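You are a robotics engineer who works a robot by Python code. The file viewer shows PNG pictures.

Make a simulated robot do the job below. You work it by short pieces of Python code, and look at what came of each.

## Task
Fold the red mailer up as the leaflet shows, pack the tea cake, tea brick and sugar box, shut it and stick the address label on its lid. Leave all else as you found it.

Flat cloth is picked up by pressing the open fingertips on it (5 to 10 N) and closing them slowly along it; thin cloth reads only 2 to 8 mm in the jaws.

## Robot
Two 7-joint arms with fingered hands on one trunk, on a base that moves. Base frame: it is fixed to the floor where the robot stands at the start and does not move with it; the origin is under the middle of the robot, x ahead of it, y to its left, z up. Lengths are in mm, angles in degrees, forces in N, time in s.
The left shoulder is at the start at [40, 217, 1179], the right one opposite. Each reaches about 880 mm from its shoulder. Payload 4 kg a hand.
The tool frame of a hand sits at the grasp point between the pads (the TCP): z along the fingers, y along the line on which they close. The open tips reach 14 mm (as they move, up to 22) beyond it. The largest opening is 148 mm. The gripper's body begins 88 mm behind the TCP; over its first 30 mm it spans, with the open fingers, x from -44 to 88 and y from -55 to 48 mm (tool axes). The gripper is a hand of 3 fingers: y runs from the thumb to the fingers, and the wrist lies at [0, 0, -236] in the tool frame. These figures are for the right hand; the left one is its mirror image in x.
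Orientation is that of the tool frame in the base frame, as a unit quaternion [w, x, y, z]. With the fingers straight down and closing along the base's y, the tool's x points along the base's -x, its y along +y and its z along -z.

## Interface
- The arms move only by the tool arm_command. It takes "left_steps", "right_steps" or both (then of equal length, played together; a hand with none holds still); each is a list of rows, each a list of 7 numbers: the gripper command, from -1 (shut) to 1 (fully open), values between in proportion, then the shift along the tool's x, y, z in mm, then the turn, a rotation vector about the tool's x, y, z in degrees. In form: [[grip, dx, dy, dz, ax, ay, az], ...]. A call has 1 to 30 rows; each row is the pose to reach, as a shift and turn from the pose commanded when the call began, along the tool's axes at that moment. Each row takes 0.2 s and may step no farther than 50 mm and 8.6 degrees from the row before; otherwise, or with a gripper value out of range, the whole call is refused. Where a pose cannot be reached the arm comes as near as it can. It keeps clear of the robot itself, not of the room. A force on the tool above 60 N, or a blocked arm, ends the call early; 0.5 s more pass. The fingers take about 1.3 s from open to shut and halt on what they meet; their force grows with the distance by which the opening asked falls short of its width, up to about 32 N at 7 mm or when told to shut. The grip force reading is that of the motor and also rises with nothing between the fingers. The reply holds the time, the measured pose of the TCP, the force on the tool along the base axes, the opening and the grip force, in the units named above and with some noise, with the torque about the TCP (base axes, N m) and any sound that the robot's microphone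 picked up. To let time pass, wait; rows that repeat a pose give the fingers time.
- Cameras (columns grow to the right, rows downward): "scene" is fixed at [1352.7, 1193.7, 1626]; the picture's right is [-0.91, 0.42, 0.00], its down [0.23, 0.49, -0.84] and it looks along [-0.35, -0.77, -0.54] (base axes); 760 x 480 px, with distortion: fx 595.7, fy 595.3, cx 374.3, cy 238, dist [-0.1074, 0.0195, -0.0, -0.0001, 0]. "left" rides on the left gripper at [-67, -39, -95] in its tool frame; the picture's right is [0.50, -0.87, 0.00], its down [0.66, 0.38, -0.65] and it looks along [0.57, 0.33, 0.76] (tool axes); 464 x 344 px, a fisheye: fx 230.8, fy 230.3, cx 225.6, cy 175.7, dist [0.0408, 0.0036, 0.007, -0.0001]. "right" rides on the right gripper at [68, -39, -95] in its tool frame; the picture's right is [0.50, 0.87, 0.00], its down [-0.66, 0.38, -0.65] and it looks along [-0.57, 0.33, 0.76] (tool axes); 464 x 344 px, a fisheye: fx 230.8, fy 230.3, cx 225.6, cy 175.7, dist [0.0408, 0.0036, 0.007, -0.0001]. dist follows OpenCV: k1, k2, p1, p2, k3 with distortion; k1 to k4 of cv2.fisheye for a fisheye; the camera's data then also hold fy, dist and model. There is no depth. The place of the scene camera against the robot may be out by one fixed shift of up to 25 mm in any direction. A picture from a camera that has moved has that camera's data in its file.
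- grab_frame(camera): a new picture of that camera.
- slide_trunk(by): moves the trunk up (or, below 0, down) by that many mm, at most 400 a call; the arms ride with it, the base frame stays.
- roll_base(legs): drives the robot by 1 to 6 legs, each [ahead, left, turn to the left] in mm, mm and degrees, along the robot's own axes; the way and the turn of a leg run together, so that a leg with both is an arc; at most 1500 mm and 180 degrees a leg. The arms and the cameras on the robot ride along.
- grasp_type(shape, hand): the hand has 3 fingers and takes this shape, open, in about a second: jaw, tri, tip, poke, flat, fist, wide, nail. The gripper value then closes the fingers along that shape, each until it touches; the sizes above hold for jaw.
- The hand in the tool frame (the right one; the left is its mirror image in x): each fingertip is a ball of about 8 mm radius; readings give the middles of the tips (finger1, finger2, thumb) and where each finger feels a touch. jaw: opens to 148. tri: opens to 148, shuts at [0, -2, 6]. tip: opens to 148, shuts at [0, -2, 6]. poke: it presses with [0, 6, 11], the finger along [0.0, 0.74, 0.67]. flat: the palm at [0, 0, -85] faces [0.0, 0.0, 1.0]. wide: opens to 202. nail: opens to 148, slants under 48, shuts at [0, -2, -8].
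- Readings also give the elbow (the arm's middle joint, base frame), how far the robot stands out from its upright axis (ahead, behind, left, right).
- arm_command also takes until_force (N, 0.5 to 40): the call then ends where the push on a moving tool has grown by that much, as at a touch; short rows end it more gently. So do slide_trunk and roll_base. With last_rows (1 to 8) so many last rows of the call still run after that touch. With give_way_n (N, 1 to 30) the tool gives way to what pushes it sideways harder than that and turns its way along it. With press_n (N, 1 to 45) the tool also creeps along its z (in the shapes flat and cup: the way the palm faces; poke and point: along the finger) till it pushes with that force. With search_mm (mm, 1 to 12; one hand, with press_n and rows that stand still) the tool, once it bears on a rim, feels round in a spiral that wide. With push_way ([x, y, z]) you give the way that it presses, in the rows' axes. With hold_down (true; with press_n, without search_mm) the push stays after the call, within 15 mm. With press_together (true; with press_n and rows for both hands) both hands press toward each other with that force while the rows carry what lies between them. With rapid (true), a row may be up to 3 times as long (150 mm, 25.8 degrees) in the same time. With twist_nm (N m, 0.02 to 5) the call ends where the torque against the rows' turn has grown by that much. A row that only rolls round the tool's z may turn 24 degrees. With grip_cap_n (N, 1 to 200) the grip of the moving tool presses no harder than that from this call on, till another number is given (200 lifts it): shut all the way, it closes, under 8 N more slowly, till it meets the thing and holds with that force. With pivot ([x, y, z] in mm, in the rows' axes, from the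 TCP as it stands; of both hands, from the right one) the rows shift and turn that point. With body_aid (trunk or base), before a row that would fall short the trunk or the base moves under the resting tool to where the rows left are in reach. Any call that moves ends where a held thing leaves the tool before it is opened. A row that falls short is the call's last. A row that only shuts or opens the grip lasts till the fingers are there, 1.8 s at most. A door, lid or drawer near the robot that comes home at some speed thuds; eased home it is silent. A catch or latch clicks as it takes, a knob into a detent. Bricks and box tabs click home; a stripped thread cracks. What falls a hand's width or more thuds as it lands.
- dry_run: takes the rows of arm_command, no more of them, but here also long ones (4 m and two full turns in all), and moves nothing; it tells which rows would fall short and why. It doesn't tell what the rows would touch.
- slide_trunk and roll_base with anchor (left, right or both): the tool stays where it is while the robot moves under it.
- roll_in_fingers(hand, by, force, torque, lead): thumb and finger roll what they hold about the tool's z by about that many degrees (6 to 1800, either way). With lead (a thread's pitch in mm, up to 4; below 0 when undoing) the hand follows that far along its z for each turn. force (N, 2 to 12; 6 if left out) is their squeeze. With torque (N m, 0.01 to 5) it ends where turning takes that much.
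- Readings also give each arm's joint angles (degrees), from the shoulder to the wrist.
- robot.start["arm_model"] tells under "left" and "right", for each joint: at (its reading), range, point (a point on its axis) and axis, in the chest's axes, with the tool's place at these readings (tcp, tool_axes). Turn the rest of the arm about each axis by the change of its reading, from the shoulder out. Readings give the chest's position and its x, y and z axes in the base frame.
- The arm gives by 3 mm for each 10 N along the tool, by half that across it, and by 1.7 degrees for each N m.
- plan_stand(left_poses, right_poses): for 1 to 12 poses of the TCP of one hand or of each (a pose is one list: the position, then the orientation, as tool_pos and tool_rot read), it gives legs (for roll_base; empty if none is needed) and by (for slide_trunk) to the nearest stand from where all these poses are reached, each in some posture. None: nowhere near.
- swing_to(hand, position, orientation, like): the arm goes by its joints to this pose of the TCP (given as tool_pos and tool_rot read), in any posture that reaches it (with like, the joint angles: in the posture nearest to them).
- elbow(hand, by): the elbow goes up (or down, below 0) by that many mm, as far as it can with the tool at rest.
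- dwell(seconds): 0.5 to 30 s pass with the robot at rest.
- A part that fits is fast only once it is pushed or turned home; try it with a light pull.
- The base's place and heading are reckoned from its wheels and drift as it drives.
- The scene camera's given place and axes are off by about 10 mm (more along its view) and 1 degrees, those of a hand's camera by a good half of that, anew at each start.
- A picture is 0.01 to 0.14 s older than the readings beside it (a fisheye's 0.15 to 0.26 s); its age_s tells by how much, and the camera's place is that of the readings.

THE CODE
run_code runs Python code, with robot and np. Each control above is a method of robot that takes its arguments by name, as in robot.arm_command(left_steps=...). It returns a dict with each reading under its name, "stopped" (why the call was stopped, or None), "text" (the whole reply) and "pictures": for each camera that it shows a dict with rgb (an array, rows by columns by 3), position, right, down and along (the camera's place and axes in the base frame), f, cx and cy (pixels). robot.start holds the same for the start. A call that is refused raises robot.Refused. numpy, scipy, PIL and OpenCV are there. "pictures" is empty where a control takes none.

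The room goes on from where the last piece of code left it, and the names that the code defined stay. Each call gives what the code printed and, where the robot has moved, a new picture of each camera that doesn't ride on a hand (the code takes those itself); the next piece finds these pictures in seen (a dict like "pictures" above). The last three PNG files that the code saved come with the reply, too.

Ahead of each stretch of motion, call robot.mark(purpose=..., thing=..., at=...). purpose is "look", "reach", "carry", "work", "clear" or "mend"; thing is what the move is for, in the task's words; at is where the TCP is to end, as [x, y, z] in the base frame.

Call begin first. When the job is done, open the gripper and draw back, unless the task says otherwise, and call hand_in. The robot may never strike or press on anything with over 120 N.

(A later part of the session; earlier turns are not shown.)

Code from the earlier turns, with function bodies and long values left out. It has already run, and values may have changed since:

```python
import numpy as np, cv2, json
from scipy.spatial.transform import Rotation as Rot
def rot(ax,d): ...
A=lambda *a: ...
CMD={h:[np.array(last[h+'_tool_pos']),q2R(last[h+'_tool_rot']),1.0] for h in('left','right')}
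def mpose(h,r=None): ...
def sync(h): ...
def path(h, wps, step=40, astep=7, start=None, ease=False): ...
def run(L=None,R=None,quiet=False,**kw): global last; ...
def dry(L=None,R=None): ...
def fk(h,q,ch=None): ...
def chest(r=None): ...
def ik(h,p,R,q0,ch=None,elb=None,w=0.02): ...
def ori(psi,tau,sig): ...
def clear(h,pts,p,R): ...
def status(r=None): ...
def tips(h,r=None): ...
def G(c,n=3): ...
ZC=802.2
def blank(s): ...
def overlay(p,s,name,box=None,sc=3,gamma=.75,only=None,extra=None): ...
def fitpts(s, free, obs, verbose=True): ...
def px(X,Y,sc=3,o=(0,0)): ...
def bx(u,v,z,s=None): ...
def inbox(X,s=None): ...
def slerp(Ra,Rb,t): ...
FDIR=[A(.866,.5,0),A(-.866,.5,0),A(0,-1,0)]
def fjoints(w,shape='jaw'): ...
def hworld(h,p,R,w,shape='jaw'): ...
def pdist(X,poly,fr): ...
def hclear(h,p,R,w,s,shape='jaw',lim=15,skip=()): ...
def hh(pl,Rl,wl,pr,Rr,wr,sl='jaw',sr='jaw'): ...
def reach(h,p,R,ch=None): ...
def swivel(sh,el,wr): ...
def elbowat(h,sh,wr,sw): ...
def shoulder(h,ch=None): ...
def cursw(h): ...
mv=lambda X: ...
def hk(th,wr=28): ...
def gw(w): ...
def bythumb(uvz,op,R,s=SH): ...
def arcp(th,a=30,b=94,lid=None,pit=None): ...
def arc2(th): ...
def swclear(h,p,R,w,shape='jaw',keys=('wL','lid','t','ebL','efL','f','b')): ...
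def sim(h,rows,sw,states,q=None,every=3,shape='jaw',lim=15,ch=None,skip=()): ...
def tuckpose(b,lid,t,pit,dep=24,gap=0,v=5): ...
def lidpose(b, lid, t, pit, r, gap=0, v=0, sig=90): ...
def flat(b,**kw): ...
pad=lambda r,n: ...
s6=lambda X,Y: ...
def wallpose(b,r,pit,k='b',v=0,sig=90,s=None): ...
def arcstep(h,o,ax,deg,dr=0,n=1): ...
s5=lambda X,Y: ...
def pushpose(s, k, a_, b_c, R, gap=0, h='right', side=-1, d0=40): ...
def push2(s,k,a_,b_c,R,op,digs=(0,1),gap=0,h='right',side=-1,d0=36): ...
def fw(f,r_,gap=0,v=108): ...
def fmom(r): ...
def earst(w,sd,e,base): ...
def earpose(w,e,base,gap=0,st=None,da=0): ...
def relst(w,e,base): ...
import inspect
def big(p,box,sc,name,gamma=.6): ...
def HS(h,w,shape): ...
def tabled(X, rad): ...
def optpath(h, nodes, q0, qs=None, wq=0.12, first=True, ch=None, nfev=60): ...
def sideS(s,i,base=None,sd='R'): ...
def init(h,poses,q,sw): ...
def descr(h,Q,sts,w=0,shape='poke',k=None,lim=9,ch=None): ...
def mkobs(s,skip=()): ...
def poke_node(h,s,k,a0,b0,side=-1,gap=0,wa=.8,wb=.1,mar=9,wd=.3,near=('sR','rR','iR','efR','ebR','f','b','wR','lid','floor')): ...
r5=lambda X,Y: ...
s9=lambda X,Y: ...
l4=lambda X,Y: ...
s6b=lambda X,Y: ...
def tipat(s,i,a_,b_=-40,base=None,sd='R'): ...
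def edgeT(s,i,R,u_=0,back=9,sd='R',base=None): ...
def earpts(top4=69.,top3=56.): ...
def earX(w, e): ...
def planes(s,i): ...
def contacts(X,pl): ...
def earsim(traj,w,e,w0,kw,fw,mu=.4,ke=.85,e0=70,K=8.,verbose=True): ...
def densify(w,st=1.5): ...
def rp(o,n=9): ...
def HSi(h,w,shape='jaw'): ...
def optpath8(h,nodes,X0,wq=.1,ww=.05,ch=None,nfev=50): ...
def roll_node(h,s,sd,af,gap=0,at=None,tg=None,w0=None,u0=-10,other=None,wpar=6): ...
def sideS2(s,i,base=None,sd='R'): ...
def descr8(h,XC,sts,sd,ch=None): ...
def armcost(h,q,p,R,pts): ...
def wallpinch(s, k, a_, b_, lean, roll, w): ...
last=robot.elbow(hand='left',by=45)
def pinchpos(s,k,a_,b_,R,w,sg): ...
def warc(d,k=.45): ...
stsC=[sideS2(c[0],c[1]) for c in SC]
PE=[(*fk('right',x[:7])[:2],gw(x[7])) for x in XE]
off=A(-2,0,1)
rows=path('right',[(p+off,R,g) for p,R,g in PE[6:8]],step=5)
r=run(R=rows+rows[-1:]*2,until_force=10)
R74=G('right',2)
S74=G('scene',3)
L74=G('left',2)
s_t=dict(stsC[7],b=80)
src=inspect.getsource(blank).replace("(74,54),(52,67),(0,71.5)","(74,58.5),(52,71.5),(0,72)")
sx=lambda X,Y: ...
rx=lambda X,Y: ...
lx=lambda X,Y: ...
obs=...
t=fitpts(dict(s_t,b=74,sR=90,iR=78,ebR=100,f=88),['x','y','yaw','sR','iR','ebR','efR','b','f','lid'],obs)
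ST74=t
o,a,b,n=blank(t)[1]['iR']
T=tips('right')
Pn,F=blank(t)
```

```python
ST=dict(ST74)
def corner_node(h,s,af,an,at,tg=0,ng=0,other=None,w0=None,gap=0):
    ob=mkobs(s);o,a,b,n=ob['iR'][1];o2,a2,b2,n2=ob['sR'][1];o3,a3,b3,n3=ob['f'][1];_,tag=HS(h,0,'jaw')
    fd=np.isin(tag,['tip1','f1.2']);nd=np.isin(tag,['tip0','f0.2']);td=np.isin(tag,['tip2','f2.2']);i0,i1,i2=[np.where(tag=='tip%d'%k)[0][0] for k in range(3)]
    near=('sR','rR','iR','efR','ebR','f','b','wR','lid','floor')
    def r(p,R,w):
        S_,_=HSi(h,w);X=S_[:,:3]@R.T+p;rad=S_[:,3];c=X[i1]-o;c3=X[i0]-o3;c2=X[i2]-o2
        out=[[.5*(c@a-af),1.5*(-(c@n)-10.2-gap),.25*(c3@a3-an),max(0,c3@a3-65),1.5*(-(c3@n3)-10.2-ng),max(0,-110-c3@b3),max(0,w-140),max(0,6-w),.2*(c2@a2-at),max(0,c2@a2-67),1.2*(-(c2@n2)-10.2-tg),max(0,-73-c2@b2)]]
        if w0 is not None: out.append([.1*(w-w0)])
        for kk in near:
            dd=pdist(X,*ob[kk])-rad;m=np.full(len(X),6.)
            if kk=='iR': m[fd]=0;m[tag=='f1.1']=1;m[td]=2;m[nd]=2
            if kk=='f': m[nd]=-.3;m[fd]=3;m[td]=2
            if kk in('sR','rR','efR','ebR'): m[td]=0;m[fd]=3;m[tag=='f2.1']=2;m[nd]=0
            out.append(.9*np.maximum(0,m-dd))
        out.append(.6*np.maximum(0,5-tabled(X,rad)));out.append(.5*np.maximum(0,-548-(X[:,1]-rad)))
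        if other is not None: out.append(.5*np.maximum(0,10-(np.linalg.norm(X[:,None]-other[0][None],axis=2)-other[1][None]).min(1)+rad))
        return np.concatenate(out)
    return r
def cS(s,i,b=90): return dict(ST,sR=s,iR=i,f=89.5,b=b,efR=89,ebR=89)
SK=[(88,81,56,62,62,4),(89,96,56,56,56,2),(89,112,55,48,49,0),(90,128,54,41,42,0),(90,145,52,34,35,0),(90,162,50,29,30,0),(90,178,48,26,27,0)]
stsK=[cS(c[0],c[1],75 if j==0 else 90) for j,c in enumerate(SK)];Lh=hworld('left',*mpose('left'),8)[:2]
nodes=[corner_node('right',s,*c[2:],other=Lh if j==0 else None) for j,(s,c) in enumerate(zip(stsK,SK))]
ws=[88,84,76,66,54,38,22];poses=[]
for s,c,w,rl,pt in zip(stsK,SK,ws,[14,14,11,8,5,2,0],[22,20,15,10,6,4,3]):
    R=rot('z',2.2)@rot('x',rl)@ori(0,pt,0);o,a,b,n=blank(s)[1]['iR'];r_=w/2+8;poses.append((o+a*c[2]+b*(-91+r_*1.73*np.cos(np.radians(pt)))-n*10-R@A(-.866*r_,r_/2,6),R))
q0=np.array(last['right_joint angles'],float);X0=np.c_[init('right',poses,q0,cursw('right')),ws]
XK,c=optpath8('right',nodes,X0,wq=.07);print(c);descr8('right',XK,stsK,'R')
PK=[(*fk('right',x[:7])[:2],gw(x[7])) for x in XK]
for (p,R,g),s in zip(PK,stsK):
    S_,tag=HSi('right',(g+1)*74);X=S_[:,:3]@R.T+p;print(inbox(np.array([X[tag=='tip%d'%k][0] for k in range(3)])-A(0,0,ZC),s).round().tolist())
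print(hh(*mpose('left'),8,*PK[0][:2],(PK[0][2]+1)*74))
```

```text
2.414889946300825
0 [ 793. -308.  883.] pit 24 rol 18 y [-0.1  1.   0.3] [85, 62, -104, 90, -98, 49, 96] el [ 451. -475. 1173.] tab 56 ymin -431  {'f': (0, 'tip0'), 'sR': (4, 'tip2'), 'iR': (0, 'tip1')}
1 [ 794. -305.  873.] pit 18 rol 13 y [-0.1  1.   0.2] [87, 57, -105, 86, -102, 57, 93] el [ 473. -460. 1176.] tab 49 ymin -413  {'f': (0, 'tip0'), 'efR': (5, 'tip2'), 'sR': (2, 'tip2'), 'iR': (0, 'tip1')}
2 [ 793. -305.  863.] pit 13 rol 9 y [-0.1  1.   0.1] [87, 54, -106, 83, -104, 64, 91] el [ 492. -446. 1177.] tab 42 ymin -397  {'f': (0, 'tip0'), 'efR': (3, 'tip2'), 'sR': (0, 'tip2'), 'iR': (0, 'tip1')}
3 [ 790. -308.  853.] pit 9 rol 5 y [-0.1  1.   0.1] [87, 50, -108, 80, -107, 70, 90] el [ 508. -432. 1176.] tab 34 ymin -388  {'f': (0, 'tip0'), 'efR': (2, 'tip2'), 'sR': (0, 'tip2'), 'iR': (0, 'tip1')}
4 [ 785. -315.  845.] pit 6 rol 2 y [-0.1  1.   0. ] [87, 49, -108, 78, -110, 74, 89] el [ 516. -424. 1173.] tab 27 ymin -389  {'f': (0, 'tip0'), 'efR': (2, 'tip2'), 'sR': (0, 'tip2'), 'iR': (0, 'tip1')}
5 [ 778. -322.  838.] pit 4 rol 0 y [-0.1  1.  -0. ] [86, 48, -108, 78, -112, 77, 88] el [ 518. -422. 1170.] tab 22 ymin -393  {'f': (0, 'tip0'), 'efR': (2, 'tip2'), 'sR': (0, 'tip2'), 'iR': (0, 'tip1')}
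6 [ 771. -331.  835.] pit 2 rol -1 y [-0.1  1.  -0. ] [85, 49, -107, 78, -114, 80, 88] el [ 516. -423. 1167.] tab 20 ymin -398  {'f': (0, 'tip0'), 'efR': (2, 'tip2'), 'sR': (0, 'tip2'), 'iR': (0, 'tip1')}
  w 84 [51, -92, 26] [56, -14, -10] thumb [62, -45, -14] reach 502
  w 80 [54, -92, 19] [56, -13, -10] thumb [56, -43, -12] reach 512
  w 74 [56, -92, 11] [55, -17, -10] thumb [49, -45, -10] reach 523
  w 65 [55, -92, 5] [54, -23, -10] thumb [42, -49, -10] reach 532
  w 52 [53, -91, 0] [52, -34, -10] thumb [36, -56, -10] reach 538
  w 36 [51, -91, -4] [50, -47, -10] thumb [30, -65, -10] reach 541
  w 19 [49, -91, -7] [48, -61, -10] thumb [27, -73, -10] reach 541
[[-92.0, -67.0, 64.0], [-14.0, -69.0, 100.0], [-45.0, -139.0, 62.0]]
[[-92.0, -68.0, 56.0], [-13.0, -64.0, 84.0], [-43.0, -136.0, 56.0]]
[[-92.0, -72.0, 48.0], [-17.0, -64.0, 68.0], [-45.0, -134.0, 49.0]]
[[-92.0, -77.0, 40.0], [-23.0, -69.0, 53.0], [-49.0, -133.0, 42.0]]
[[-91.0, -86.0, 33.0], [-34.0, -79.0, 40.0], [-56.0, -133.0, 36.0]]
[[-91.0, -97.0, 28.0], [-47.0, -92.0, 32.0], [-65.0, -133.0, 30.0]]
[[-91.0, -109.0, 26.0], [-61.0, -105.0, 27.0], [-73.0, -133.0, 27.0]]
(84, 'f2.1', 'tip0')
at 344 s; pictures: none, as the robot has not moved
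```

```python
uu=rot('z',ST['yaw'])[:,0];vv=rot('z',ST['yaw'])[:,1]
p_c,R_c,g_c=CMD['right'];g_c=gw(88.6)
def tipT(w,k): r_=w/2+8;return FDIR[k]*r_+A(0,0,6.2)
def byfar(X,R,w): return (X-R@tipT(w,1),R,gw(w))
fx=lambda u,v,z:bx(u,v,ZC+z)
R0k=PK[0][1];w0k=(PK[0][2]+1)*74
wp=[byfar(fx(14,-69,101),slerp(R_c,R0k,.05),88),byfar(fx(-8,-69,100.5),slerp(R_c,R0k,.3),87),byfar(fx(-16,-69,100),slerp(R_c,R0k,.7),86),byfar(fx(-18,-69,100),R0k,w0k),byfar(fx(-14,-69,99.5),R0k,w0k)]
rows=path('right',wp,step=10,astep=4,start=(p_c,R_c,g_c))
sim('right',rows,cursw('right'),ST,every=1,lim=6)
```

```text
0 [ 823. -306.  900.] 602 [89, 43, -105, 53, -87, 87, 69] 0.0 el [ 543. -395. 1182.] {'ymin': -464, 'disp': 292} {'sR': (4, 'tip2'), 'rR': (4, 'tip2'), 'iR': (-1, 'tip0')}
1 [ 813. -307.  899.] 592 [89, 45, -105, 58, -87, 84, 72] 0.0 el [ 532. -407. 1184.] {'ymin': -477, 'disp': 289} {'sR': (4, 'tip2'), 'rR': (4, 'tip2'), 'iR': (-2, 'tip0')}
2 [ 806. -307.  897.] 579 [89, 48, -106, 64, -87, 80, 76] 0.0 el [ 520. -420. 1186.] {'ymin': -490, 'disp': 285} {'sR': (4, 'tip2'), 'rR': (5, 'tip2'), 'iR': (1, 'tip0')}
3 [ 799. -307.  896.] 565 [90, 50, -106, 69, -88, 76, 79] 0.0 el [ 508. -432. 1188.] {'ymin': -501, 'disp': 282} {'sR': (4, 'tip2'), 'rR': (5, 'tip2'), 'iR': (1, 'tip1')}
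4 [ 793. -308.  894.] 553 [90, 53, -107, 74, -88, 72, 82] 0.0 el [ 497. -442. 1189.] {'ymin': -512, 'disp': 279} {'sR': (4, 'tip2'), 'rR': (5, 'tip2'), 'iR': (1, 'tip1')}
5 [ 791. -308.  892.] 540 [90, 55, -107, 78, -89, 67, 85] 0.0 el [ 486. -451. 1188.] {'ymin': -520, 'disp': 276} {'sR': (4, 'tip2'), 'iR': (1, 'tip1')}
6 [ 789. -308.  889.] 529 [90, 57, -107, 81, -91, 62, 88] 0.0 el [ 476. -459. 1187.] {'ymin': -528, 'disp': 274} {'f': (5, 'tip0'), 'sR': (5, 'tip2'), 'iR': (1, 'tip1')}
7 [ 787. -308.  887.] 518 [89, 59, -107, 85, -92, 58, 91] 0.0 el [ 466. -466. 1185.] {'ymin': -535, 'disp': 271} {'f': (6, 'tip0'), 'sR': (5, 'tip2'), 'iR': (0, 'tip1')}
8 [ 788. -308.  885.] 508 [88, 61, -107, 88, -95, 53, 93] 0.0 el [ 457. -472. 1182.] {'ymin': -541, 'disp': 269} {'f': (4, 'tip0'), 'sR': (5, 'tip2'), 'iR': (0, 'tip1')}
9 [ 789. -308.  882.] 498 [87, 62, -107, 91, -97, 48, 97] 0.0 el [ 449. -477. 1178.] {'ymin': -546, 'disp': 267} {'f': (3, 'tip0'), 'sR': (4, 'tip2'), 'iR': (0, 'tip1')}
10 [ 793. -308.  882.] 502 [87, 61, -106, 90, -97, 48, 96] 0.0 el [ 452. -475. 1177.] {'ymin': -544, 'disp': 267} {'f': (-1, 'tip0'), 'sR': (4, 'tip2'), 'iR': (0, 'tip1')}
at 344 s; pictures: none, as the robot has not moved
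```

```python
robot.mark(purpose='work',thing='front wall and right inner panel of the red mailer',at=rows[-1][0].round().tolist())
rows[0]=(rows[0][0]+A(0,0,1),*rows[0][1:]);rows[1]=(rows[1][0]+A(0,0,2),*rows[1][1:])
r=run(R=rows+rows[-1:]*2);print(r.get('right_touch'),(inbox(tips('right'))-A(0,0,ZC)).round(1));status()
R75=G('right',2);S75=G('scene',3);L75=G('left',2);overlay(R75,ST,'c.png',None,2);overlay(S75,ST,'a.png',(240,80,440,260),5,gamma=.6);overlay(L75,ST,'b.png',None,2,gamma=.5)
```

```text
t 346.9 stopped: None
  right [ 791.3 -310.3  882.1] err [-1.3 -2.   0.1] aerr 0.7 F [-0.9, -0.7, 2.0] w 83.4 gf 0.1 elb [443.2, -475.9, 1164.7] q [81, 63, -98, 91, -102, 52, 96]
  extra {'left_mean force': [-2.27, 2.36, 13.26], 'left_still pressing with': 14, 'left_touch': [None, [4.4, 2.3, 2.6], None], 'right_mean force': [-1.04, -0.14, 1.79], 'right_touch': [None, [-40.5, 30.8, 14.7], None], "right joints allow a turn about the tool's z of": [80.0, -270.0], 'stops so far': 2}
[None, [-40.5, 30.8, 14.7], None] [[ -94.7  -69.3   61.9]
 [ -16.9  -71.    99.2]
 [ -45.7 -142.1   62.1]]
left {'sd': 72, 'T': 114, 'leaf': 73, 'disp': 61, 'ymin': -167}
right {'sd': 441, 'T': 408, 'leaf': 508, 'disp': 268, 'ymin': -548}
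at 347 s; pictures: scene, c.png, a.png, b.png
```

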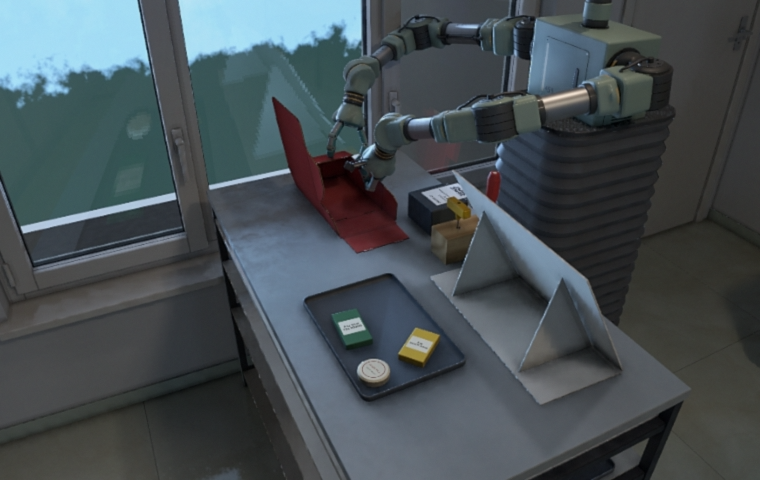

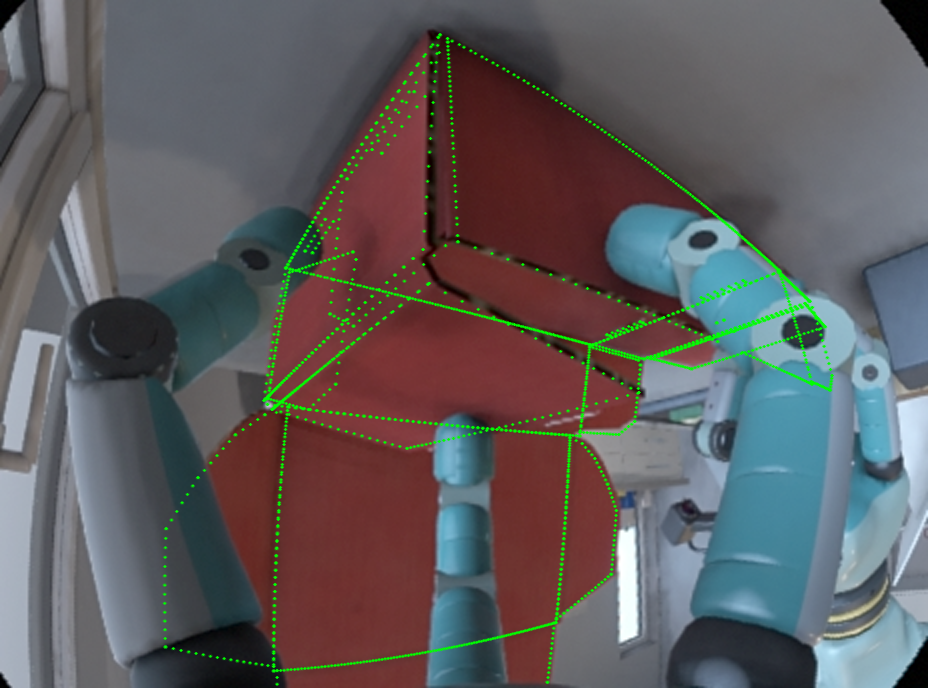

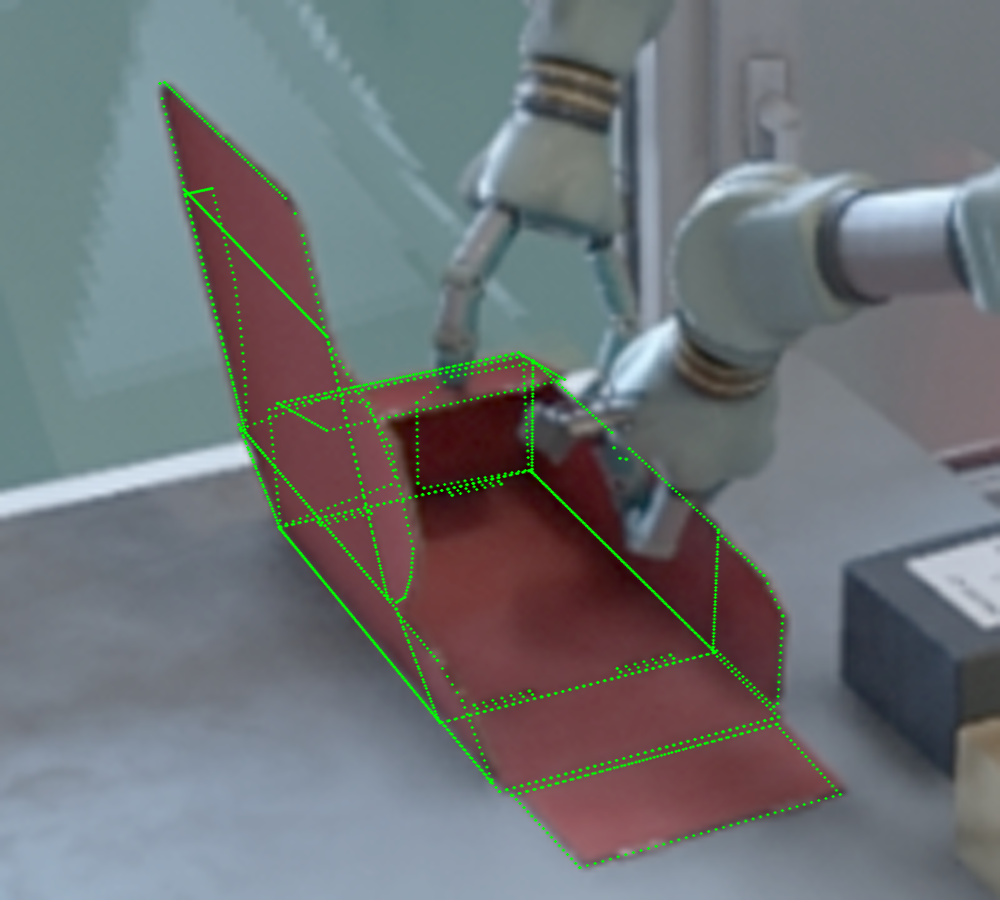

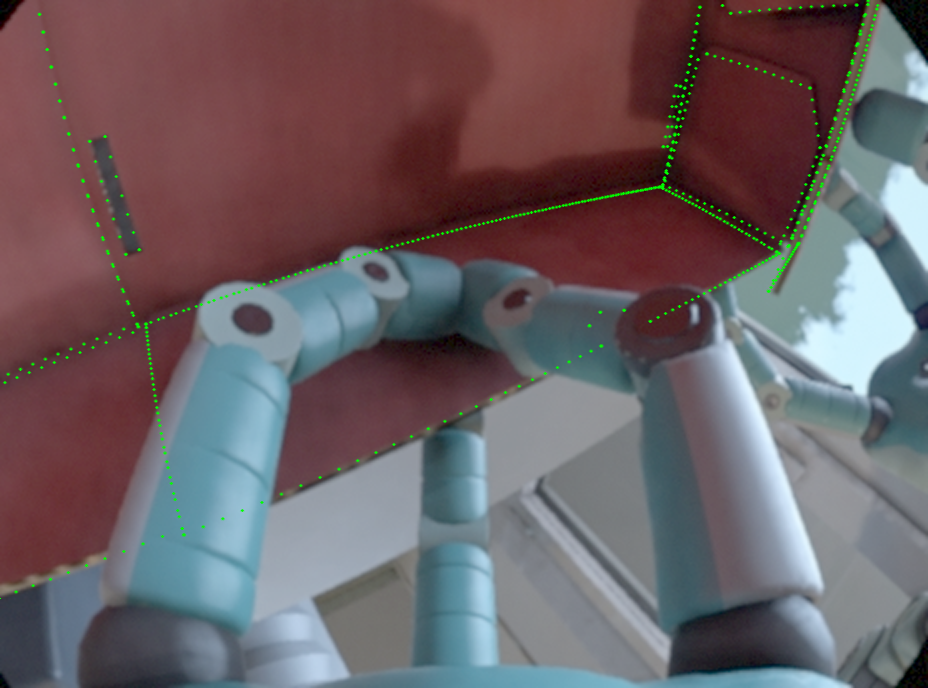

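```python
def hook_node(h,s,k,dig,a0,b0,gap=0,w0=90,side=-1,near=None,mar=10,other=None,wa=.5):
    ob=mkobs(s);o,a,b,n=ob[k][1];_,tag=HS(h,0,'jaw');fd=np.isin(tag,['tip%d'%dig,'f%d.2'%dig]);f1=tag=='f%d.1'%dig;i0=np.where(tag=='tip%d'%dig)[0][0]
    near=near or list(ob)
    def r(p,R,w):
        S_,_=HSi(h,w);X=S_[:,:3]@R.T+p;rad=S_[:,3];c=X[i0]-o;dn=side*(c@n)-(10.2 if side<0 else 8)-gap
        out=[[wa*(c@a-a0),.2*(c@b-b0),.3*dn,3*min(0,dn),.1*(w-w0),max(0,w-144),max(0,4-w)]]
        for kk in near:
            dd=pdist(X,*ob[kk])-rad;m=np.full(len(X),mar*1.)
            if kk==k: m[fd]=gap;m[f1]=gap+1;out.append([1.5*(dd[fd].min()-gap)])
            out.append(.9*np.maximum(0,m-dd))
        out.append(.6*np.maximum(0,6-tabled(X,rad)))
        if h=='right': out.append(.5*np.maximum(0,-548-(X[:,1]-rad)))
        if other is not None: out.append(.5*np.maximum(0,12-(np.linalg.norm(X[:,None]-other[0][None],axis=2)-other[1][None]).min(1)+rad))
        return np.concatenate(out)
    return r
ql=np.array(last['left_joint angles'],float);pl,Rl=mpose('left');print(ql.round(),cursw('left'))
stsH=[dict(ST,b=b_) for b_ in(74.7,83,91)];best={}
for dig,sig in((0,60),(0,30),(2,120),(1,180)):
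    nodes=[hook_node('left',s,'wL',dig,48,85,near=('wL','lid','t','ebL','b')) for s in stsH];poses=[]
    for s in stsH:
        R=ori(-40,55,sig);o,a,b,n=blank(s)[1]['wL'];poses.append((o+a*48+b*85-n*10-R@tipT(90,dig),R))
    X0=np.c_[init('left',poses,ql,15),[90]*3];XH,c=optpath8('left',nodes,X0);best[dig,sig]=XH;print(dig,sig,round(c,1))
    descr('left',XH[:,:7],stsH,XH[:,7],'jaw',lim=14)
    p,R,pts=fk('left',XH[0,:7]);print('   w',XH[:,7].round(),'turn',int(np.degrees(np.linalg.norm(Rot.from_matrix(Rl.T@R).as_rotvec()))),clear('left',pts,p,R),'sw',swivel(shoulder('left'),pts[3],p-236*R[:,2]))
```

```text
[  82.   -8. -108.   57.  -83.   48.  -12.] 11.609927600833727
0 60 201.1
0 [1002.  -40. 1003.] pit 58 rol -25 y [-0.1  0.8 -0.6] [93, -5, -120, 53, -152, 45, 34] el [ 624.  204. 1204.] tab 146 ymin -89  {'wL': (-8, 'f0.1'), 't': (10, 'f2.0')}
1 [ 976.  -43. 1008.] pit 58 rol -18 y [-0.2  0.8 -0.6] [97, -6, -121, 61, -152, 54, 34] el [ 623.  202. 1226.] tab 152 ymin -96  {'wL': (-9, 'f0.1'), 't': (12, 'f2.0')}
2 [ 955.  -45. 1013.] pit 58 rol -13 y [-0.2  0.8 -0.6] [99, -6, -123, 66, -152, 60, 35] el [ 621.  197. 1242.] tab 157 ymin -101  {'wL': (-8, 'f0.1')}
   w [91. 88. 88.] turn 61 {'sd': 138, 'T': 167, 'leaf': 94, 'disp': 200, 'ymin': -72} sw 29.012299963326587
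0 30 251.6
0 [ 968.  -84. 1038.] pit 49 rol -47 y [0.6 0.8 0.2] [100, -2, -125, 64, -152, 29, -13] el [ 624.  224. 1248.] tab 190 ymin -137  {'lid': (11, 'tip2'), 'wL': (-1, 'f0.1'), 't': (11, 'tip2')}
1 [ 936.  -83. 1005.] pit 45 rol -46 y [ 0.6  0.8 -0. ] [96, 2, -118, 71, -155, 33, -9] el [ 629.  252. 1225.] tab 154 ymin -137  {'lid': (9, 'tip2'), 'wL': (-7, 'f0.2')}
2 [ 933.  -54. 1005.] pit 44 rol -44 y [ 0.2  0.8 -0.6] [89, 10, -102, 75, -152, 41, 7] el [ 629.  295. 1184.] tab 156 ymin -100  {'wL': (-6, 'f0.2'), 't': (10, 'f2.0')}
   w [90. 88. 73.] turn 100 {'sd': 177, 'T': 191, 'leaf': 111, 'disp': 217, 'ymin': -123} sw 36.062080566301596
2 120 282.8
0 [918. -42. 921.] pit 44 rol -23 y [-0.6  0.2 -0.8] [89, 2, -114, 71, -152, 52, 72] el [ 629.  249. 1178.] tab 84 ymin -94  {'wL': (-7, 'f2.2')}
1 [890. -40. 915.] pit 39 rol -34 y [-0.6  0.2 -0.8] [86, 9, -111, 80, -154, 45, 74] el [ 628.  294. 1166.] tab 70 ymin -95  {'wL': (-7, 'f2.2')}
2 [882. -45. 931.] pit 34 rol -50 y [-0.7  0.  -0.7] [81, 16, -102, 82, -152, 30, 79] el [ 619.  336. 1135.] tab 81 ymin -93  {'wL': (-1, 'f2.1')}
   w [ 99. 111.  88.] turn 52 {'sd': 110, 'T': 121, 'leaf': 61, 'disp': 124, 'ymin': -67} sw 20.04299346760241
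1 180 213.4
0 [1005.  -41.  998.] pit 51 rol -32 y [-0.5 -0.9 -0.2] [92, -2, -115, 51, -139, 35, 141] el [ 627.  221. 1198.] tab 146 ymin -88  {'wL': (-8, 'f1.1')}
1 [ 977.  -46. 1003.] pit 52 rol -22 y [-0.4 -0.9 -0.2] [96, -4, -119, 59, -143, 48, 144] el [ 625.  210. 1224.] tab 152 ymin -98  {'wL': (-9, 'f1.1'), 't': (13, 'f0.0')}
2 [ 951.  -50. 1007.] pit 55 rol -14 y [-0.4 -0.9 -0.4] [100, -7, -123, 65, -147, 58, 146] el [ 620.  194. 1244.] tab 157 ymin -109  {'wL': (-9, 'f1.1'), 't': (10, 'f0.0')}
   w [86. 80. 76.] turn 108 {'sd': 136, 'T': 171, 'leaf': 78, 'disp': 214, 'ymin': -62} sw 23.85955652005679
at 347 s; pictures: none, as the robot has not moved
```

```python
rng=np.random.default_rng(0);cands=[]
sA,sB=dict(ST,b=74.7),dict(ST,b=91,lid=10);obA,obB=mkobs(sA),mkobs(sB);keys=('wL','lid','t','ebL','b')
for it in range(9000):
    psi,tau,sig,w=rng.uniform(-70,5),rng.uniform(25,80),rng.uniform(0,360),rng.choice([60,88,116])
    k,a_,b_=[('wL',45,100),('t',52,75),('wL',50,85),('t',40,90)][it%4]
    R=ori(psi,tau,sig);S_,tag=HS('left',w,'jaw');X0_=S_[:,:3]@R.T;fd=np.isin(tag,['tip2','f2.2']);ok=True;out=[]
    for ob in(obA,obB):
        o,a,b,n=ob[k][1];p=o+a*a_+b*b_-n*10.2-R@tipT(w,2);X=X0_+p;dd=np.min([pdist(X,*ob[kk])-S_[:,3] for kk in keys],0)
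        c=min(dd[~fd&(tag!='f2.1')].min(),dd[tag=='f2.1'].min()+6)
        if dd[fd].min()<-1.5 or c<9 or reach('left',p,R)>615: ok=False;break
        out.append((p,c))
    if ok: cands.append((k,a_,b_,psi,tau,sig,w,out))
print(len(cands));res2=[]
for k,a_,b_,psi,tau,sig,w,out in cands[:150]:
    R=ori(psi,tau,sig);ds=min((0,120,240),key=lambda d:np.linalg.norm(Rot.from_matrix(Rl.T@R@rot('z',d)).as_rotvec()));R2=R@rot('z',ds);qs=[];e=0
    for p,c in out:
        q,err,pts=ik('left',p,R2,ql,elb=elbowat('left',shoulder('left'),p-236*R2[:,2],12));qs.append(q);e=max(e,err)
    if e<.5: res2.append((np.abs(qs[0]-ql).sum()+np.abs(qs[1]-qs[0]).sum()+3*max(0,30-min(qs[0][5],qs[1][5])),k,a_,b_,int(psi),int(tau),int(sig),ds,w,out[0][0].round(),out[1][0].round(),int(min(out[0][1],out[1][1])),qs[0].round().astype(int).tolist(),qs[1].round().astype(int).tolist()))
res2.sort(key=lambda r:r[0])
for r_ in res2[:12]: print(int(r_[0]),*r_[1:])
```

```text
0
at 347 s; pictures: none, as the robot has not moved
```

```python
print(shoulder('left'),chest()[0])
for k,a_,b_,psi,tau,sig,w in[('t',52,75,-25,65,90,88),('t',52,75,-25,75,90,88),('t',56,85,-35,70,100,88),('wL',45,100,-40,50,60,88),('wL',52,90,-45,65,30,88),('wL',52,90,-45,65,150,88)]:
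    R=ori(psi,tau,sig);S_,tag=HS('left',w,'jaw')
    for s in(sA,sB):
        o,a,b,n=blank(s)[1][k];p=o+a*a_+b*b_-n*10.2-R@tipT(w,2);print(k,psi,tau,sig,p.round(),reach('left',p,R),hclear('left',p,R,w,s,lim=12),'thumb dir',(-R[:,1]).round(1))
for w in(8,30,60,88,116,148): print(w,np.round(fjoints(w,'jaw')).tolist())
```

```text
[ 264.   269.6 1198.7] [ 225.5   54.8 1197.3]
t -25 65 90 [ 956. -120. 1031.] 584 {'wL': (-9, 'f1.2'), 't': (-7, 'f2.2')} thumb dir [ 0.4 -0.2  0.9]
t -25 65 90 [ 865. -124. 1036.] 511 {'wL': (4, 'tip1'), 't': (-8, 'f2.2')} thumb dir [ 0.4 -0.2  0.9]
t -25 75 90 [ 963. -124. 1027.] 585 {'lid': (9, 'tip0'), 'wL': (-9, 'f1.1'), 't': (-6, 'f2.2')} thumb dir [ 0.2 -0.1  1. ]
t -25 75 90 [ 872. -127. 1032.] 512 {'lid': (7, 'tip1'), 'wL': (-6, 'tip1'), 't': (-8, 'f2.2')} thumb dir [ 0.2 -0.1  1. ]
t -35 70 100 [ 957. -116. 1034.] 578 {'wL': (-8, 'f1.1'), 't': (-8, 'f2.2')} thumb dir [ 0.4 -0.1  0.9]
t -35 70 100 [ 864. -120. 1038.] 500 {'lid': (12, 'tip1'), 'wL': (1, 'tip1'), 't': (-8, 'f2.2')} thumb dir [ 0.4 -0.1  0.9]
wL -40 50 60 [953. -12. 941.] 584 {'wL': (-9, 'f2.2')} thumb dir [ 0.1 -0.7  0.7]
wL -40 50 60 [898. -14. 947.] 532 {'wL': (-9, 'f2.1')} thumb dir [ 0.1 -0.7  0.7]
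wL -45 65 30 [980.  -3. 941.] 599 {'wL': (-7, 'f2.2')} thumb dir [-0.5 -0.8  0.5]
wL -45 65 30 [928.  -5. 947.] 549 {'wL': (-8, 'f2.2')} thumb dir [-0.5 -0.8  0.5]
wL -45 65 150 [917. -67. 941.] 557 {'wL': (-8, 'f2.1')} thumb dir [0.8 0.5 0.5]
wL -45 65 150 [865. -69. 947.] 510 {'wL': (-8, 'f2.1')} thumb dir [0.8 0.5 0.5]
8 [[36.0, -92.0], [41.0, -39.0], [27.0, -9.0], [12.0, 6.0]]
30 [[36.0, -92.0], [50.0, -41.0], [35.0, -11.0], [23.0, 6.0]]
60 [[36.0, -92.0], [59.0, -44.0], [46.0, -13.0], [38.0, 6.0]]
88 [[36.0, -92.0], [64.0, -47.0], [56.0, -15.0], [52.0, 6.0]]
116 [[36.0, -92.0], [66.0, -48.0], [66.0, -15.0], [66.0, 6.0]]
148 [[36.0, -92.0], [61.0, -45.0], [77.0, -14.0], [82.0, 6.0]]
at 347 s; pictures: none, as the robot has not moved
```

```python
cands=[]
for it in range(7000):
    psi,tau,sig,w=rng.uniform(-80,-25),rng.uniform(30,68),rng.uniform(60,240),rng.choice([32,40,52])
    k,a_,b_=[('wL',48,108),('wL',52,95),('wL',40,115)][it%3]
    R=ori(psi,tau,sig);S_,tag=HS('left',w,'jaw');X0_=S_[:,:3]@R.T;fd=np.isin(tag,['tip2','f2.2','f2.1']);ok=True;out=[]
    for ob in(obA,obB):
        o,a,b,n=ob[k][1];p=o+a*a_+b*b_-n*10.2-R@tipT(w,2)
        if reach('left',p,R)>618: ok=False;break
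        X=X0_+p;dd=np.min([pdist(X,*ob[kk])-S_[:,3] for kk in keys],0);c=dd[~fd].min()
        if dd[fd].min()<-1.5 or c<7: ok=False;break
        out.append((p,c))
    if ok: cands.append((k,a_,b_,psi,tau,sig,w,out))
print(len(cands));res2=[]
for k,a_,b_,psi,tau,sig,w,out in cands[:120]:
    R=ori(psi,tau,sig);ds=min((0,120,240),key=lambda d:np.linalg.norm(Rot.from_matrix(Rl.T@R@rot('z',d)).as_rotvec()));R2=R@rot('z',ds);qs=[];e=0;cl=99
    for p,c in out:
        q,err,pts=ik('left',p,R2,ql,elb=elbowat('left',shoulder('left'),p-236*R2[:,2],12));qs.append(q);e=max(e,err);cl=min(cl,*[clear('left',pts,p,R2)[k_] for k_ in('sd','leaf','T')])
    if e<.5: res2.append((-out[0][1]-out[1][1]-cl/2+.1*np.abs(qs[0]-ql).sum(),k,a_,b_,int(psi),int(tau),int(sig),ds,w,out[0][0].round(),out[1][0].round(),int(min(out[0][1],out[1][1])),cl,qs[0].round().astype(int).tolist(),qs[1].round().astype(int).tolist()))
res2.sort(key=lambda r:r[0])
for r_ in res2[:12]: print(int(r_[0]),*r_[1:])
```

```text
194
-89 wL 40 115 -46 35 139 0 52 [931. -61. 979.] [870. -63. 984.] 21 93 [92, -2, -104, 45, -93, 54, 36] [94, 6, -102, 70, -110, 55, 60]
-79 wL 40 115 -55 40 157 120 52 [931. -65. 983.] [870. -68. 988.] 25 77 [91, 0, -102, 45, -84, 49, -80] [94, 8, -104, 71, -101, 46, -53]
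-71 wL 40 115 -56 44 150 0 52 [931. -61. 980.] [870. -64. 985.] 20 60 [90, 3, -103, 49, -81, 43, 33] [92, 11, -103, 73, -102, 41, 61]
-69 wL 40 115 -53 42 141 0 52 [931. -59. 977.] [871. -61. 982.] 16 64 [90, 3, -103, 50, -86, 44, 31] [92, 10, -103, 74, -107, 43, 57]
-68 wL 40 115 -58 44 150 0 52 [931. -60. 979.] [870. -63. 985.] 19 56 [90, 3, -103, 49, -77, 43, 27] [92, 11, -103, 73, -99, 39, 56]
-63 wL 48 108 -57 43 166 120 52 [930. -60. 979.] [872. -62. 984.] 21 60 [90, 3, -102, 49, -81, 45, -74] [93, 10, -104, 72, -99, 40, -47]
-62 wL 40 115 -41 37 127 0 40 [937. -57. 978.] [877. -60. 983.] 9 88 [92, -1, -104, 49, -99, 51, 36] [94, 6, -102, 72, -118, 54, 58]
-61 wL 40 115 -59 44 175 120 52 [932. -71. 989.] [872. -73. 994.] 16 67 [90, 1, -101, 45, -78, 46, -70] [93, 9, -103, 71, -96, 40, -41]
-58 wL 40 115 -39 39 144 120 32 [941. -64. 982.] [880. -66. 988.] 10 90 [92, -1, -105, 50, -101, 48, -62] [95, 6, -104, 73, -119, 51, -40]
-57 wL 52 95 -51 37 153 120 40 [933. -52. 964.] [879. -54. 970.] 14 71 [90, 0, -104, 45, -88, 51, -79] [93, 7, -104, 68, -103, 48, -55]
-57 wL 40 115 -37 37 148 120 32 [941. -66. 984.] [881. -69. 989.] 8 99 [93, -4, -106, 45, -100, 52, -59] [95, 3, -104, 70, -118, 56, -37]
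-57 wL 40 115 -48 42 160 120 40 [937. -68. 985.] [877. -71. 990.] 12 78 [91, 1, -104, 50, -93, 44, -59] [94, 8, -104, 73, -113, 45, -33]
at 347 s; pictures: none, as the robot has not moved
```

```python
Rh=ori(-46,35,139);wh=52
def hookp(s,gap=0): o,a,b,n=blank(s)[1]['wL'];return o+a*42+b*112-n*(10.2+gap)-Rh@tipT(wh,2)
ph=hookp(sA,8);sync('left');p_c,R_c,_=CMD['left']
wp=[(p_c+A(0,0,3),R_c,gw(40),2),(p_c+A(0,14,60),slerp(R_c,Rh,.1),gw(wh)),(A(815,-90,985),slerp(R_c,Rh,.55),gw(wh)),(ph-Rh[:,2]*62+A(-8,0,6),Rh,gw(wh)),(ph-Rh[:,2]*26+A(3,0,0),Rh,gw(wh)),(ph,Rh,gw(wh))]
rowsL=path('left',wp,step=32);sim('left',rowsL,cursw('left'),ST,every=1,lim=16);print(ph)
d=dry(L=rowsL)
```

```text
0 [ 759. -170.  853.] 598 [81, -8, -107, 55, -83, 49, -14] 0.0 el [ 615.  185. 1137.] {'sd': 68, 'T': 113, 'leaf': 73, 'disp': 62} {'f': (2, 'tip1'), 'efL': (16, 'f1.0')}
1 [ 759. -170.  855.] 598 [82, -8, -107, 56, -83, 50, -14] 0.0 el [ 615.  185. 1138.] {'sd': 69, 'T': 114, 'leaf': 73, 'disp': 63} {'f': (6, 'tip1')}
2 [ 759. -163.  883.] 583 [85, -5, -106, 62, -87, 50, -5] 0.0 el [ 622.  202. 1158.] {'sd': 93, 'T': 133, 'leaf': 74, 'disp': 76} {'f': (8, 'tip1')}
3 [ 759. -156.  912.] 570 [88, -3, -105, 67, -90, 51, 2] 0.0 el [ 626.  217. 1176.] {'sd': 115, 'T': 153, 'leaf': 81, 'disp': 93} {'f': (14, 'tip1')}
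4 [ 773. -139.  930.] 562 [89, 0, -104, 70, -93, 51, 10] 0.0 el [ 629.  234. 1188.] {'sd': 131, 'T': 164, 'leaf': 86, 'disp': 105} {}
5 [ 787. -123.  948.] 556 [91, 3, -103, 73, -96, 51, 18] 0.0 el [ 630.  250. 1199.] {'sd': 146, 'T': 170, 'leaf': 89, 'disp': 120} {}
6 [ 801. -106.  967.] 551 [93, 5, -102, 74, -98, 52, 26] 0.0 el [ 630.  264. 1210.] {'sd': 159, 'T': 172, 'leaf': 93, 'disp': 137} {}
7 [815. -90. 985.] 547 [94, 7, -102, 75, -100, 53, 33] 0.0 el [ 630.  276. 1221.] {'sd': 173, 'T': 176, 'leaf': 100, 'disp': 156} {}
8 [838. -76. 997.] 554 [95, 7, -101, 73, -101, 55, 36] 0.0 el [ 629.  280. 1226.] {'sd': 182, 'T': 183, 'leaf': 102, 'disp': 174} {}
9 [ 860.  -61. 1008.] 563 [96, 7, -101, 70, -101, 56, 40] 0.0 el [ 629.  281. 1232.] {'sd': 189, 'T': 194, 'leaf': 106, 'disp': 194} {}
10 [ 883.  -47. 1020.] 573 [97, 7, -100, 66, -101, 58, 42] 0.0 el [ 628.  279. 1237.] {'sd': 192, 'T': 207, 'leaf': 111, 'disp': 214} {}
11 [ 905.  -33. 1032.] 585 [97, 6, -100, 61, -101, 60, 45] 0.0 el [ 628.  274. 1241.] {'sd': 194, 'T': 221, 'leaf': 117, 'disp': 234} {}
12 [ 918.  -40. 1014.] 599 [95, 3, -100, 55, -100, 58, 41] 0.0 el [ 629.  256. 1227.] {'sd': 175, 'T': 222, 'leaf': 105, 'disp': 227} {'wL': (14, 'tip2')}
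13 [931. -48. 996.] 613 [93, 0, -101, 47, -97, 57, 36] 0.0 el [ 628.  234. 1213.] {'sd': 154, 'T': 207, 'leaf': 96, 'disp': 222} {'wL': (-1, 'tip2')}
14 [938. -59. 975.] 624 [90, -4, -101, 40, -95, 56, 32] 0.0 el [ 626.  210. 1196.] {'sd': 132, 'T': 190, 'leaf': 89, 'disp': 211} {'wL': (6, 'f2.1')}
[938.1 -58.6 974.8]
every row is in reach
left fingertips at the last pose, as now bent (base frame): [[940.0, -55.0, 964.0], [937.0, -69.0, 967.0], [947.0, -60.0, 969.0]]
at 347 s; pictures: scene
```

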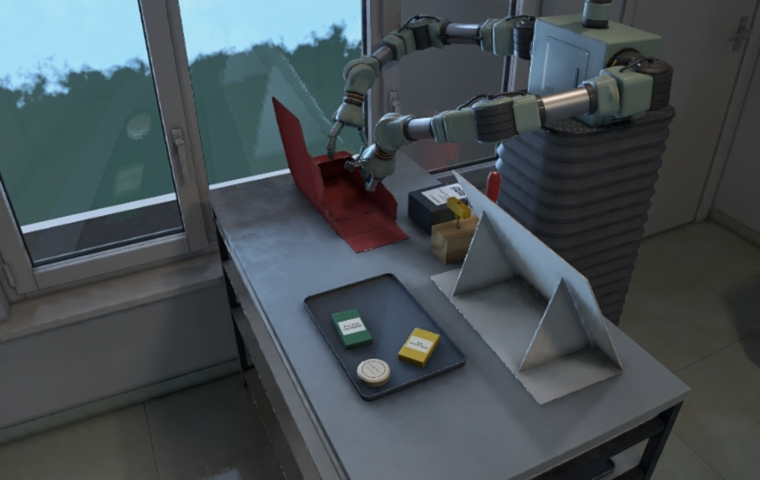

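```python
o,a,b,n=blank(sA)[1]['wL'];ph=hookp(sA,7)
wp=[(p_c+A(0,0,3),R_c,gw(40),2),(p_c+A(0,14,60),slerp(R_c,Rh,.1),gw(wh)),(A(820,-85,990),slerp(R_c,Rh,.55),gw(wh)),(ph+b*46+a*32+n*24,Rh,gw(wh)),(ph+b*26+a*18,Rh,gw(wh)),(ph,Rh,gw(wh))]
rowsL=path('left',wp,step=32);sim('left',rowsL[8:],cursw('left'),ST,every=1,lim=16)
p_r,R_r,g_r=CMD['right'];tg=p_r+uu*3+vv*1.5+A(0,0,-1.5)
robot.mark(purpose='work',thing='front wall and right inner panel of the red mailer',at=tg.round().tolist())
r=run(R=[(tg,R_r,g_r)]*3);print(r.get('right_touch'),(inbox(tips('right'))-A(0,0,ZC)).round(1))
```

```text
0 [845. -71. 999.] 559 [96, 7, -102, 71, -99, 54, 34] 0.0 el [ 629.  280. 1229.] {'sd': 185, 'T': 185, 'leaf': 102, 'disp': 179} {}
1 [ 870.  -56. 1007.] 569 [96, 7, -101, 67, -99, 56, 37] 0.0 el [ 629.  280. 1230.] {'sd': 187, 'T': 196, 'leaf': 103, 'disp': 198} {}
2 [ 894.  -42. 1016.] 582 [96, 7, -101, 63, -99, 57, 39] 0.0 el [ 629.  276. 1232.] {'sd': 187, 'T': 209, 'leaf': 105, 'disp': 216} {}
3 [ 919.  -27. 1024.] 595 [96, 5, -100, 57, -99, 59, 40] 0.0 el [ 629.  268. 1234.] {'sd': 186, 'T': 224, 'leaf': 109, 'disp': 235} {}
4 [ 930.  -34. 1012.] 607 [95, 3, -101, 51, -97, 59, 36] 0.0 el [ 629.  250. 1224.] {'sd': 170, 'T': 220, 'leaf': 102, 'disp': 233} {'wL': (16, 'tip2')}
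5 [ 940.  -40. 1001.] 619 [93, -1, -101, 44, -94, 58, 31] 0.0 el [ 628.  230. 1213.] {'sd': 153, 'T': 207, 'leaf': 96, 'disp': 231} {'wL': (11, 'tip2')}
6 [937. -59. 975.] 624 [91, -4, -102, 41, -94, 56, 32] 0.0 el [ 626.  212. 1197.] {'sd': 133, 'T': 190, 'leaf': 89, 'disp': 210} {'wL': (5, 'f2.1')}
t 347.8 stopped: None
  right [ 794.4 -309.3  881.7] err [-1.1 -2.6  1.2] aerr 0.4 F [-2.0, -0.9, 3.4] w 84.4 gf 0.1 elb [446.5, -475.6, 1161.4] q [81, 62, -98, 90, -101, 52, 95]
  extra {'left_mean force': [-1.15, 2.19, 13.3], 'left_still pressing with': 14, 'left_touch': [None, [3.9, 2.1, 2.6], [1.4, -4.4, 1.9]], 'right_mean force': [-2.6, -0.86, 3.03], 'right_touch': [[39.5, 24.7, 7.6], [-42.4, 28.4, 14.8], None], "right joints allow a turn about the tool's z of": [80.0, -260.0], 'stops so far': 2}
[[39.5, 24.7, 7.6], [-42.4, 28.4, 14.8], None] [[ -92.1  -68.3   61.8]
 [ -12.7  -70.2   99.2]
 [ -42.6 -141.2   61.5]]
at 348 s; pictures: scene
```

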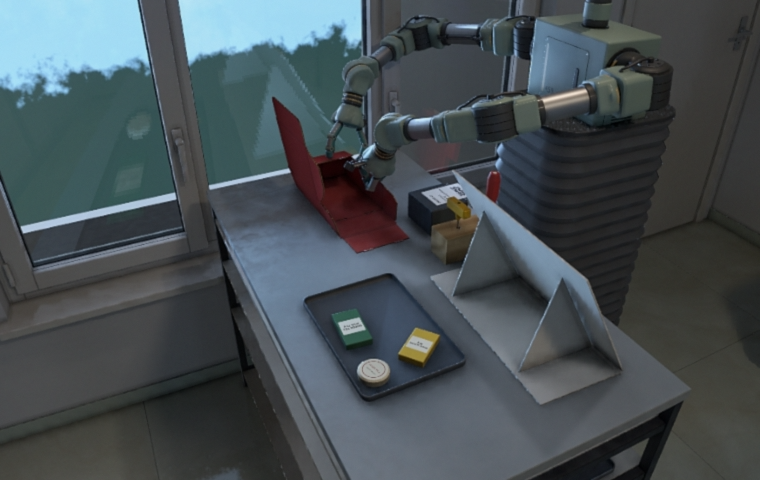

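```python
p_r,R_r,g_r=CMD['right']
robot.mark(purpose='reach',thing="left wing of the red mailer's lid",at=ph.round().tolist())
r=run(L=rowsL,R=[(p_r+A(0,0,-1.5),R_r,g_r)]);print(r.get('right_touch'),r.get('left_touch'),(inbox(tips('right'))-A(0,0,ZC)).round(1));status()
R76=G('right',2);S76=G('scene',3);L76=G('left',2);overlay(R76,ST,'c.png',None,2);overlay(S76,ST,'a.png',(240,80,440,260),5,gamma=.6);overlay(L76,ST,'b.png',None,2,gamma=.5)
```

```text
t 352.4 stopped: None
  left [936.5 -60.6 965.5] err [-0.6 -2.  -9.5] aerr 0.8 F [-0.3, -0.4, -0.7] w 51.1 gf 0.0 elb [628.7, 218.5, 1208.7] q [93, -3, -110, 44, -86, 51, 35]
  right [ 796.8 -309.2  879.1] err [ 1.3 -2.5  0.1] aerr 0.6 F [0.0, 0.6, 1.5] w 83.9 gf 0.0 elb [445.8, -473.1, 1164.7] q [81, 62, -98, 90, -102, 51, 96]
  extra {'right_touch': [[36.4, 24.4, 9.2], [-41.5, 30.1, 15.0], None], "left joints allow a turn about the tool's z of": [200.0, -140.0], "right joints allow a turn about the tool's z of": [80.0, -260.0], 'stops so far': 2}
[[36.4, 24.4, 9.2], [-41.5, 30.1, 15.0], None] None [[ -88.8  -68.7   59.2]
 [ -10.3  -70.1   96.6]
 [ -40.2 -141.2   59. ]]
left {'sd': 146, 'T': 202, 'leaf': 93, 'disp': 204, 'ymin': -71}
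right {'sd': 439, 'T': 407, 'leaf': 508, 'disp': 267, 'ymin': -547}
at 352 s; pictures: scene, c.png, a.png, b.png
```

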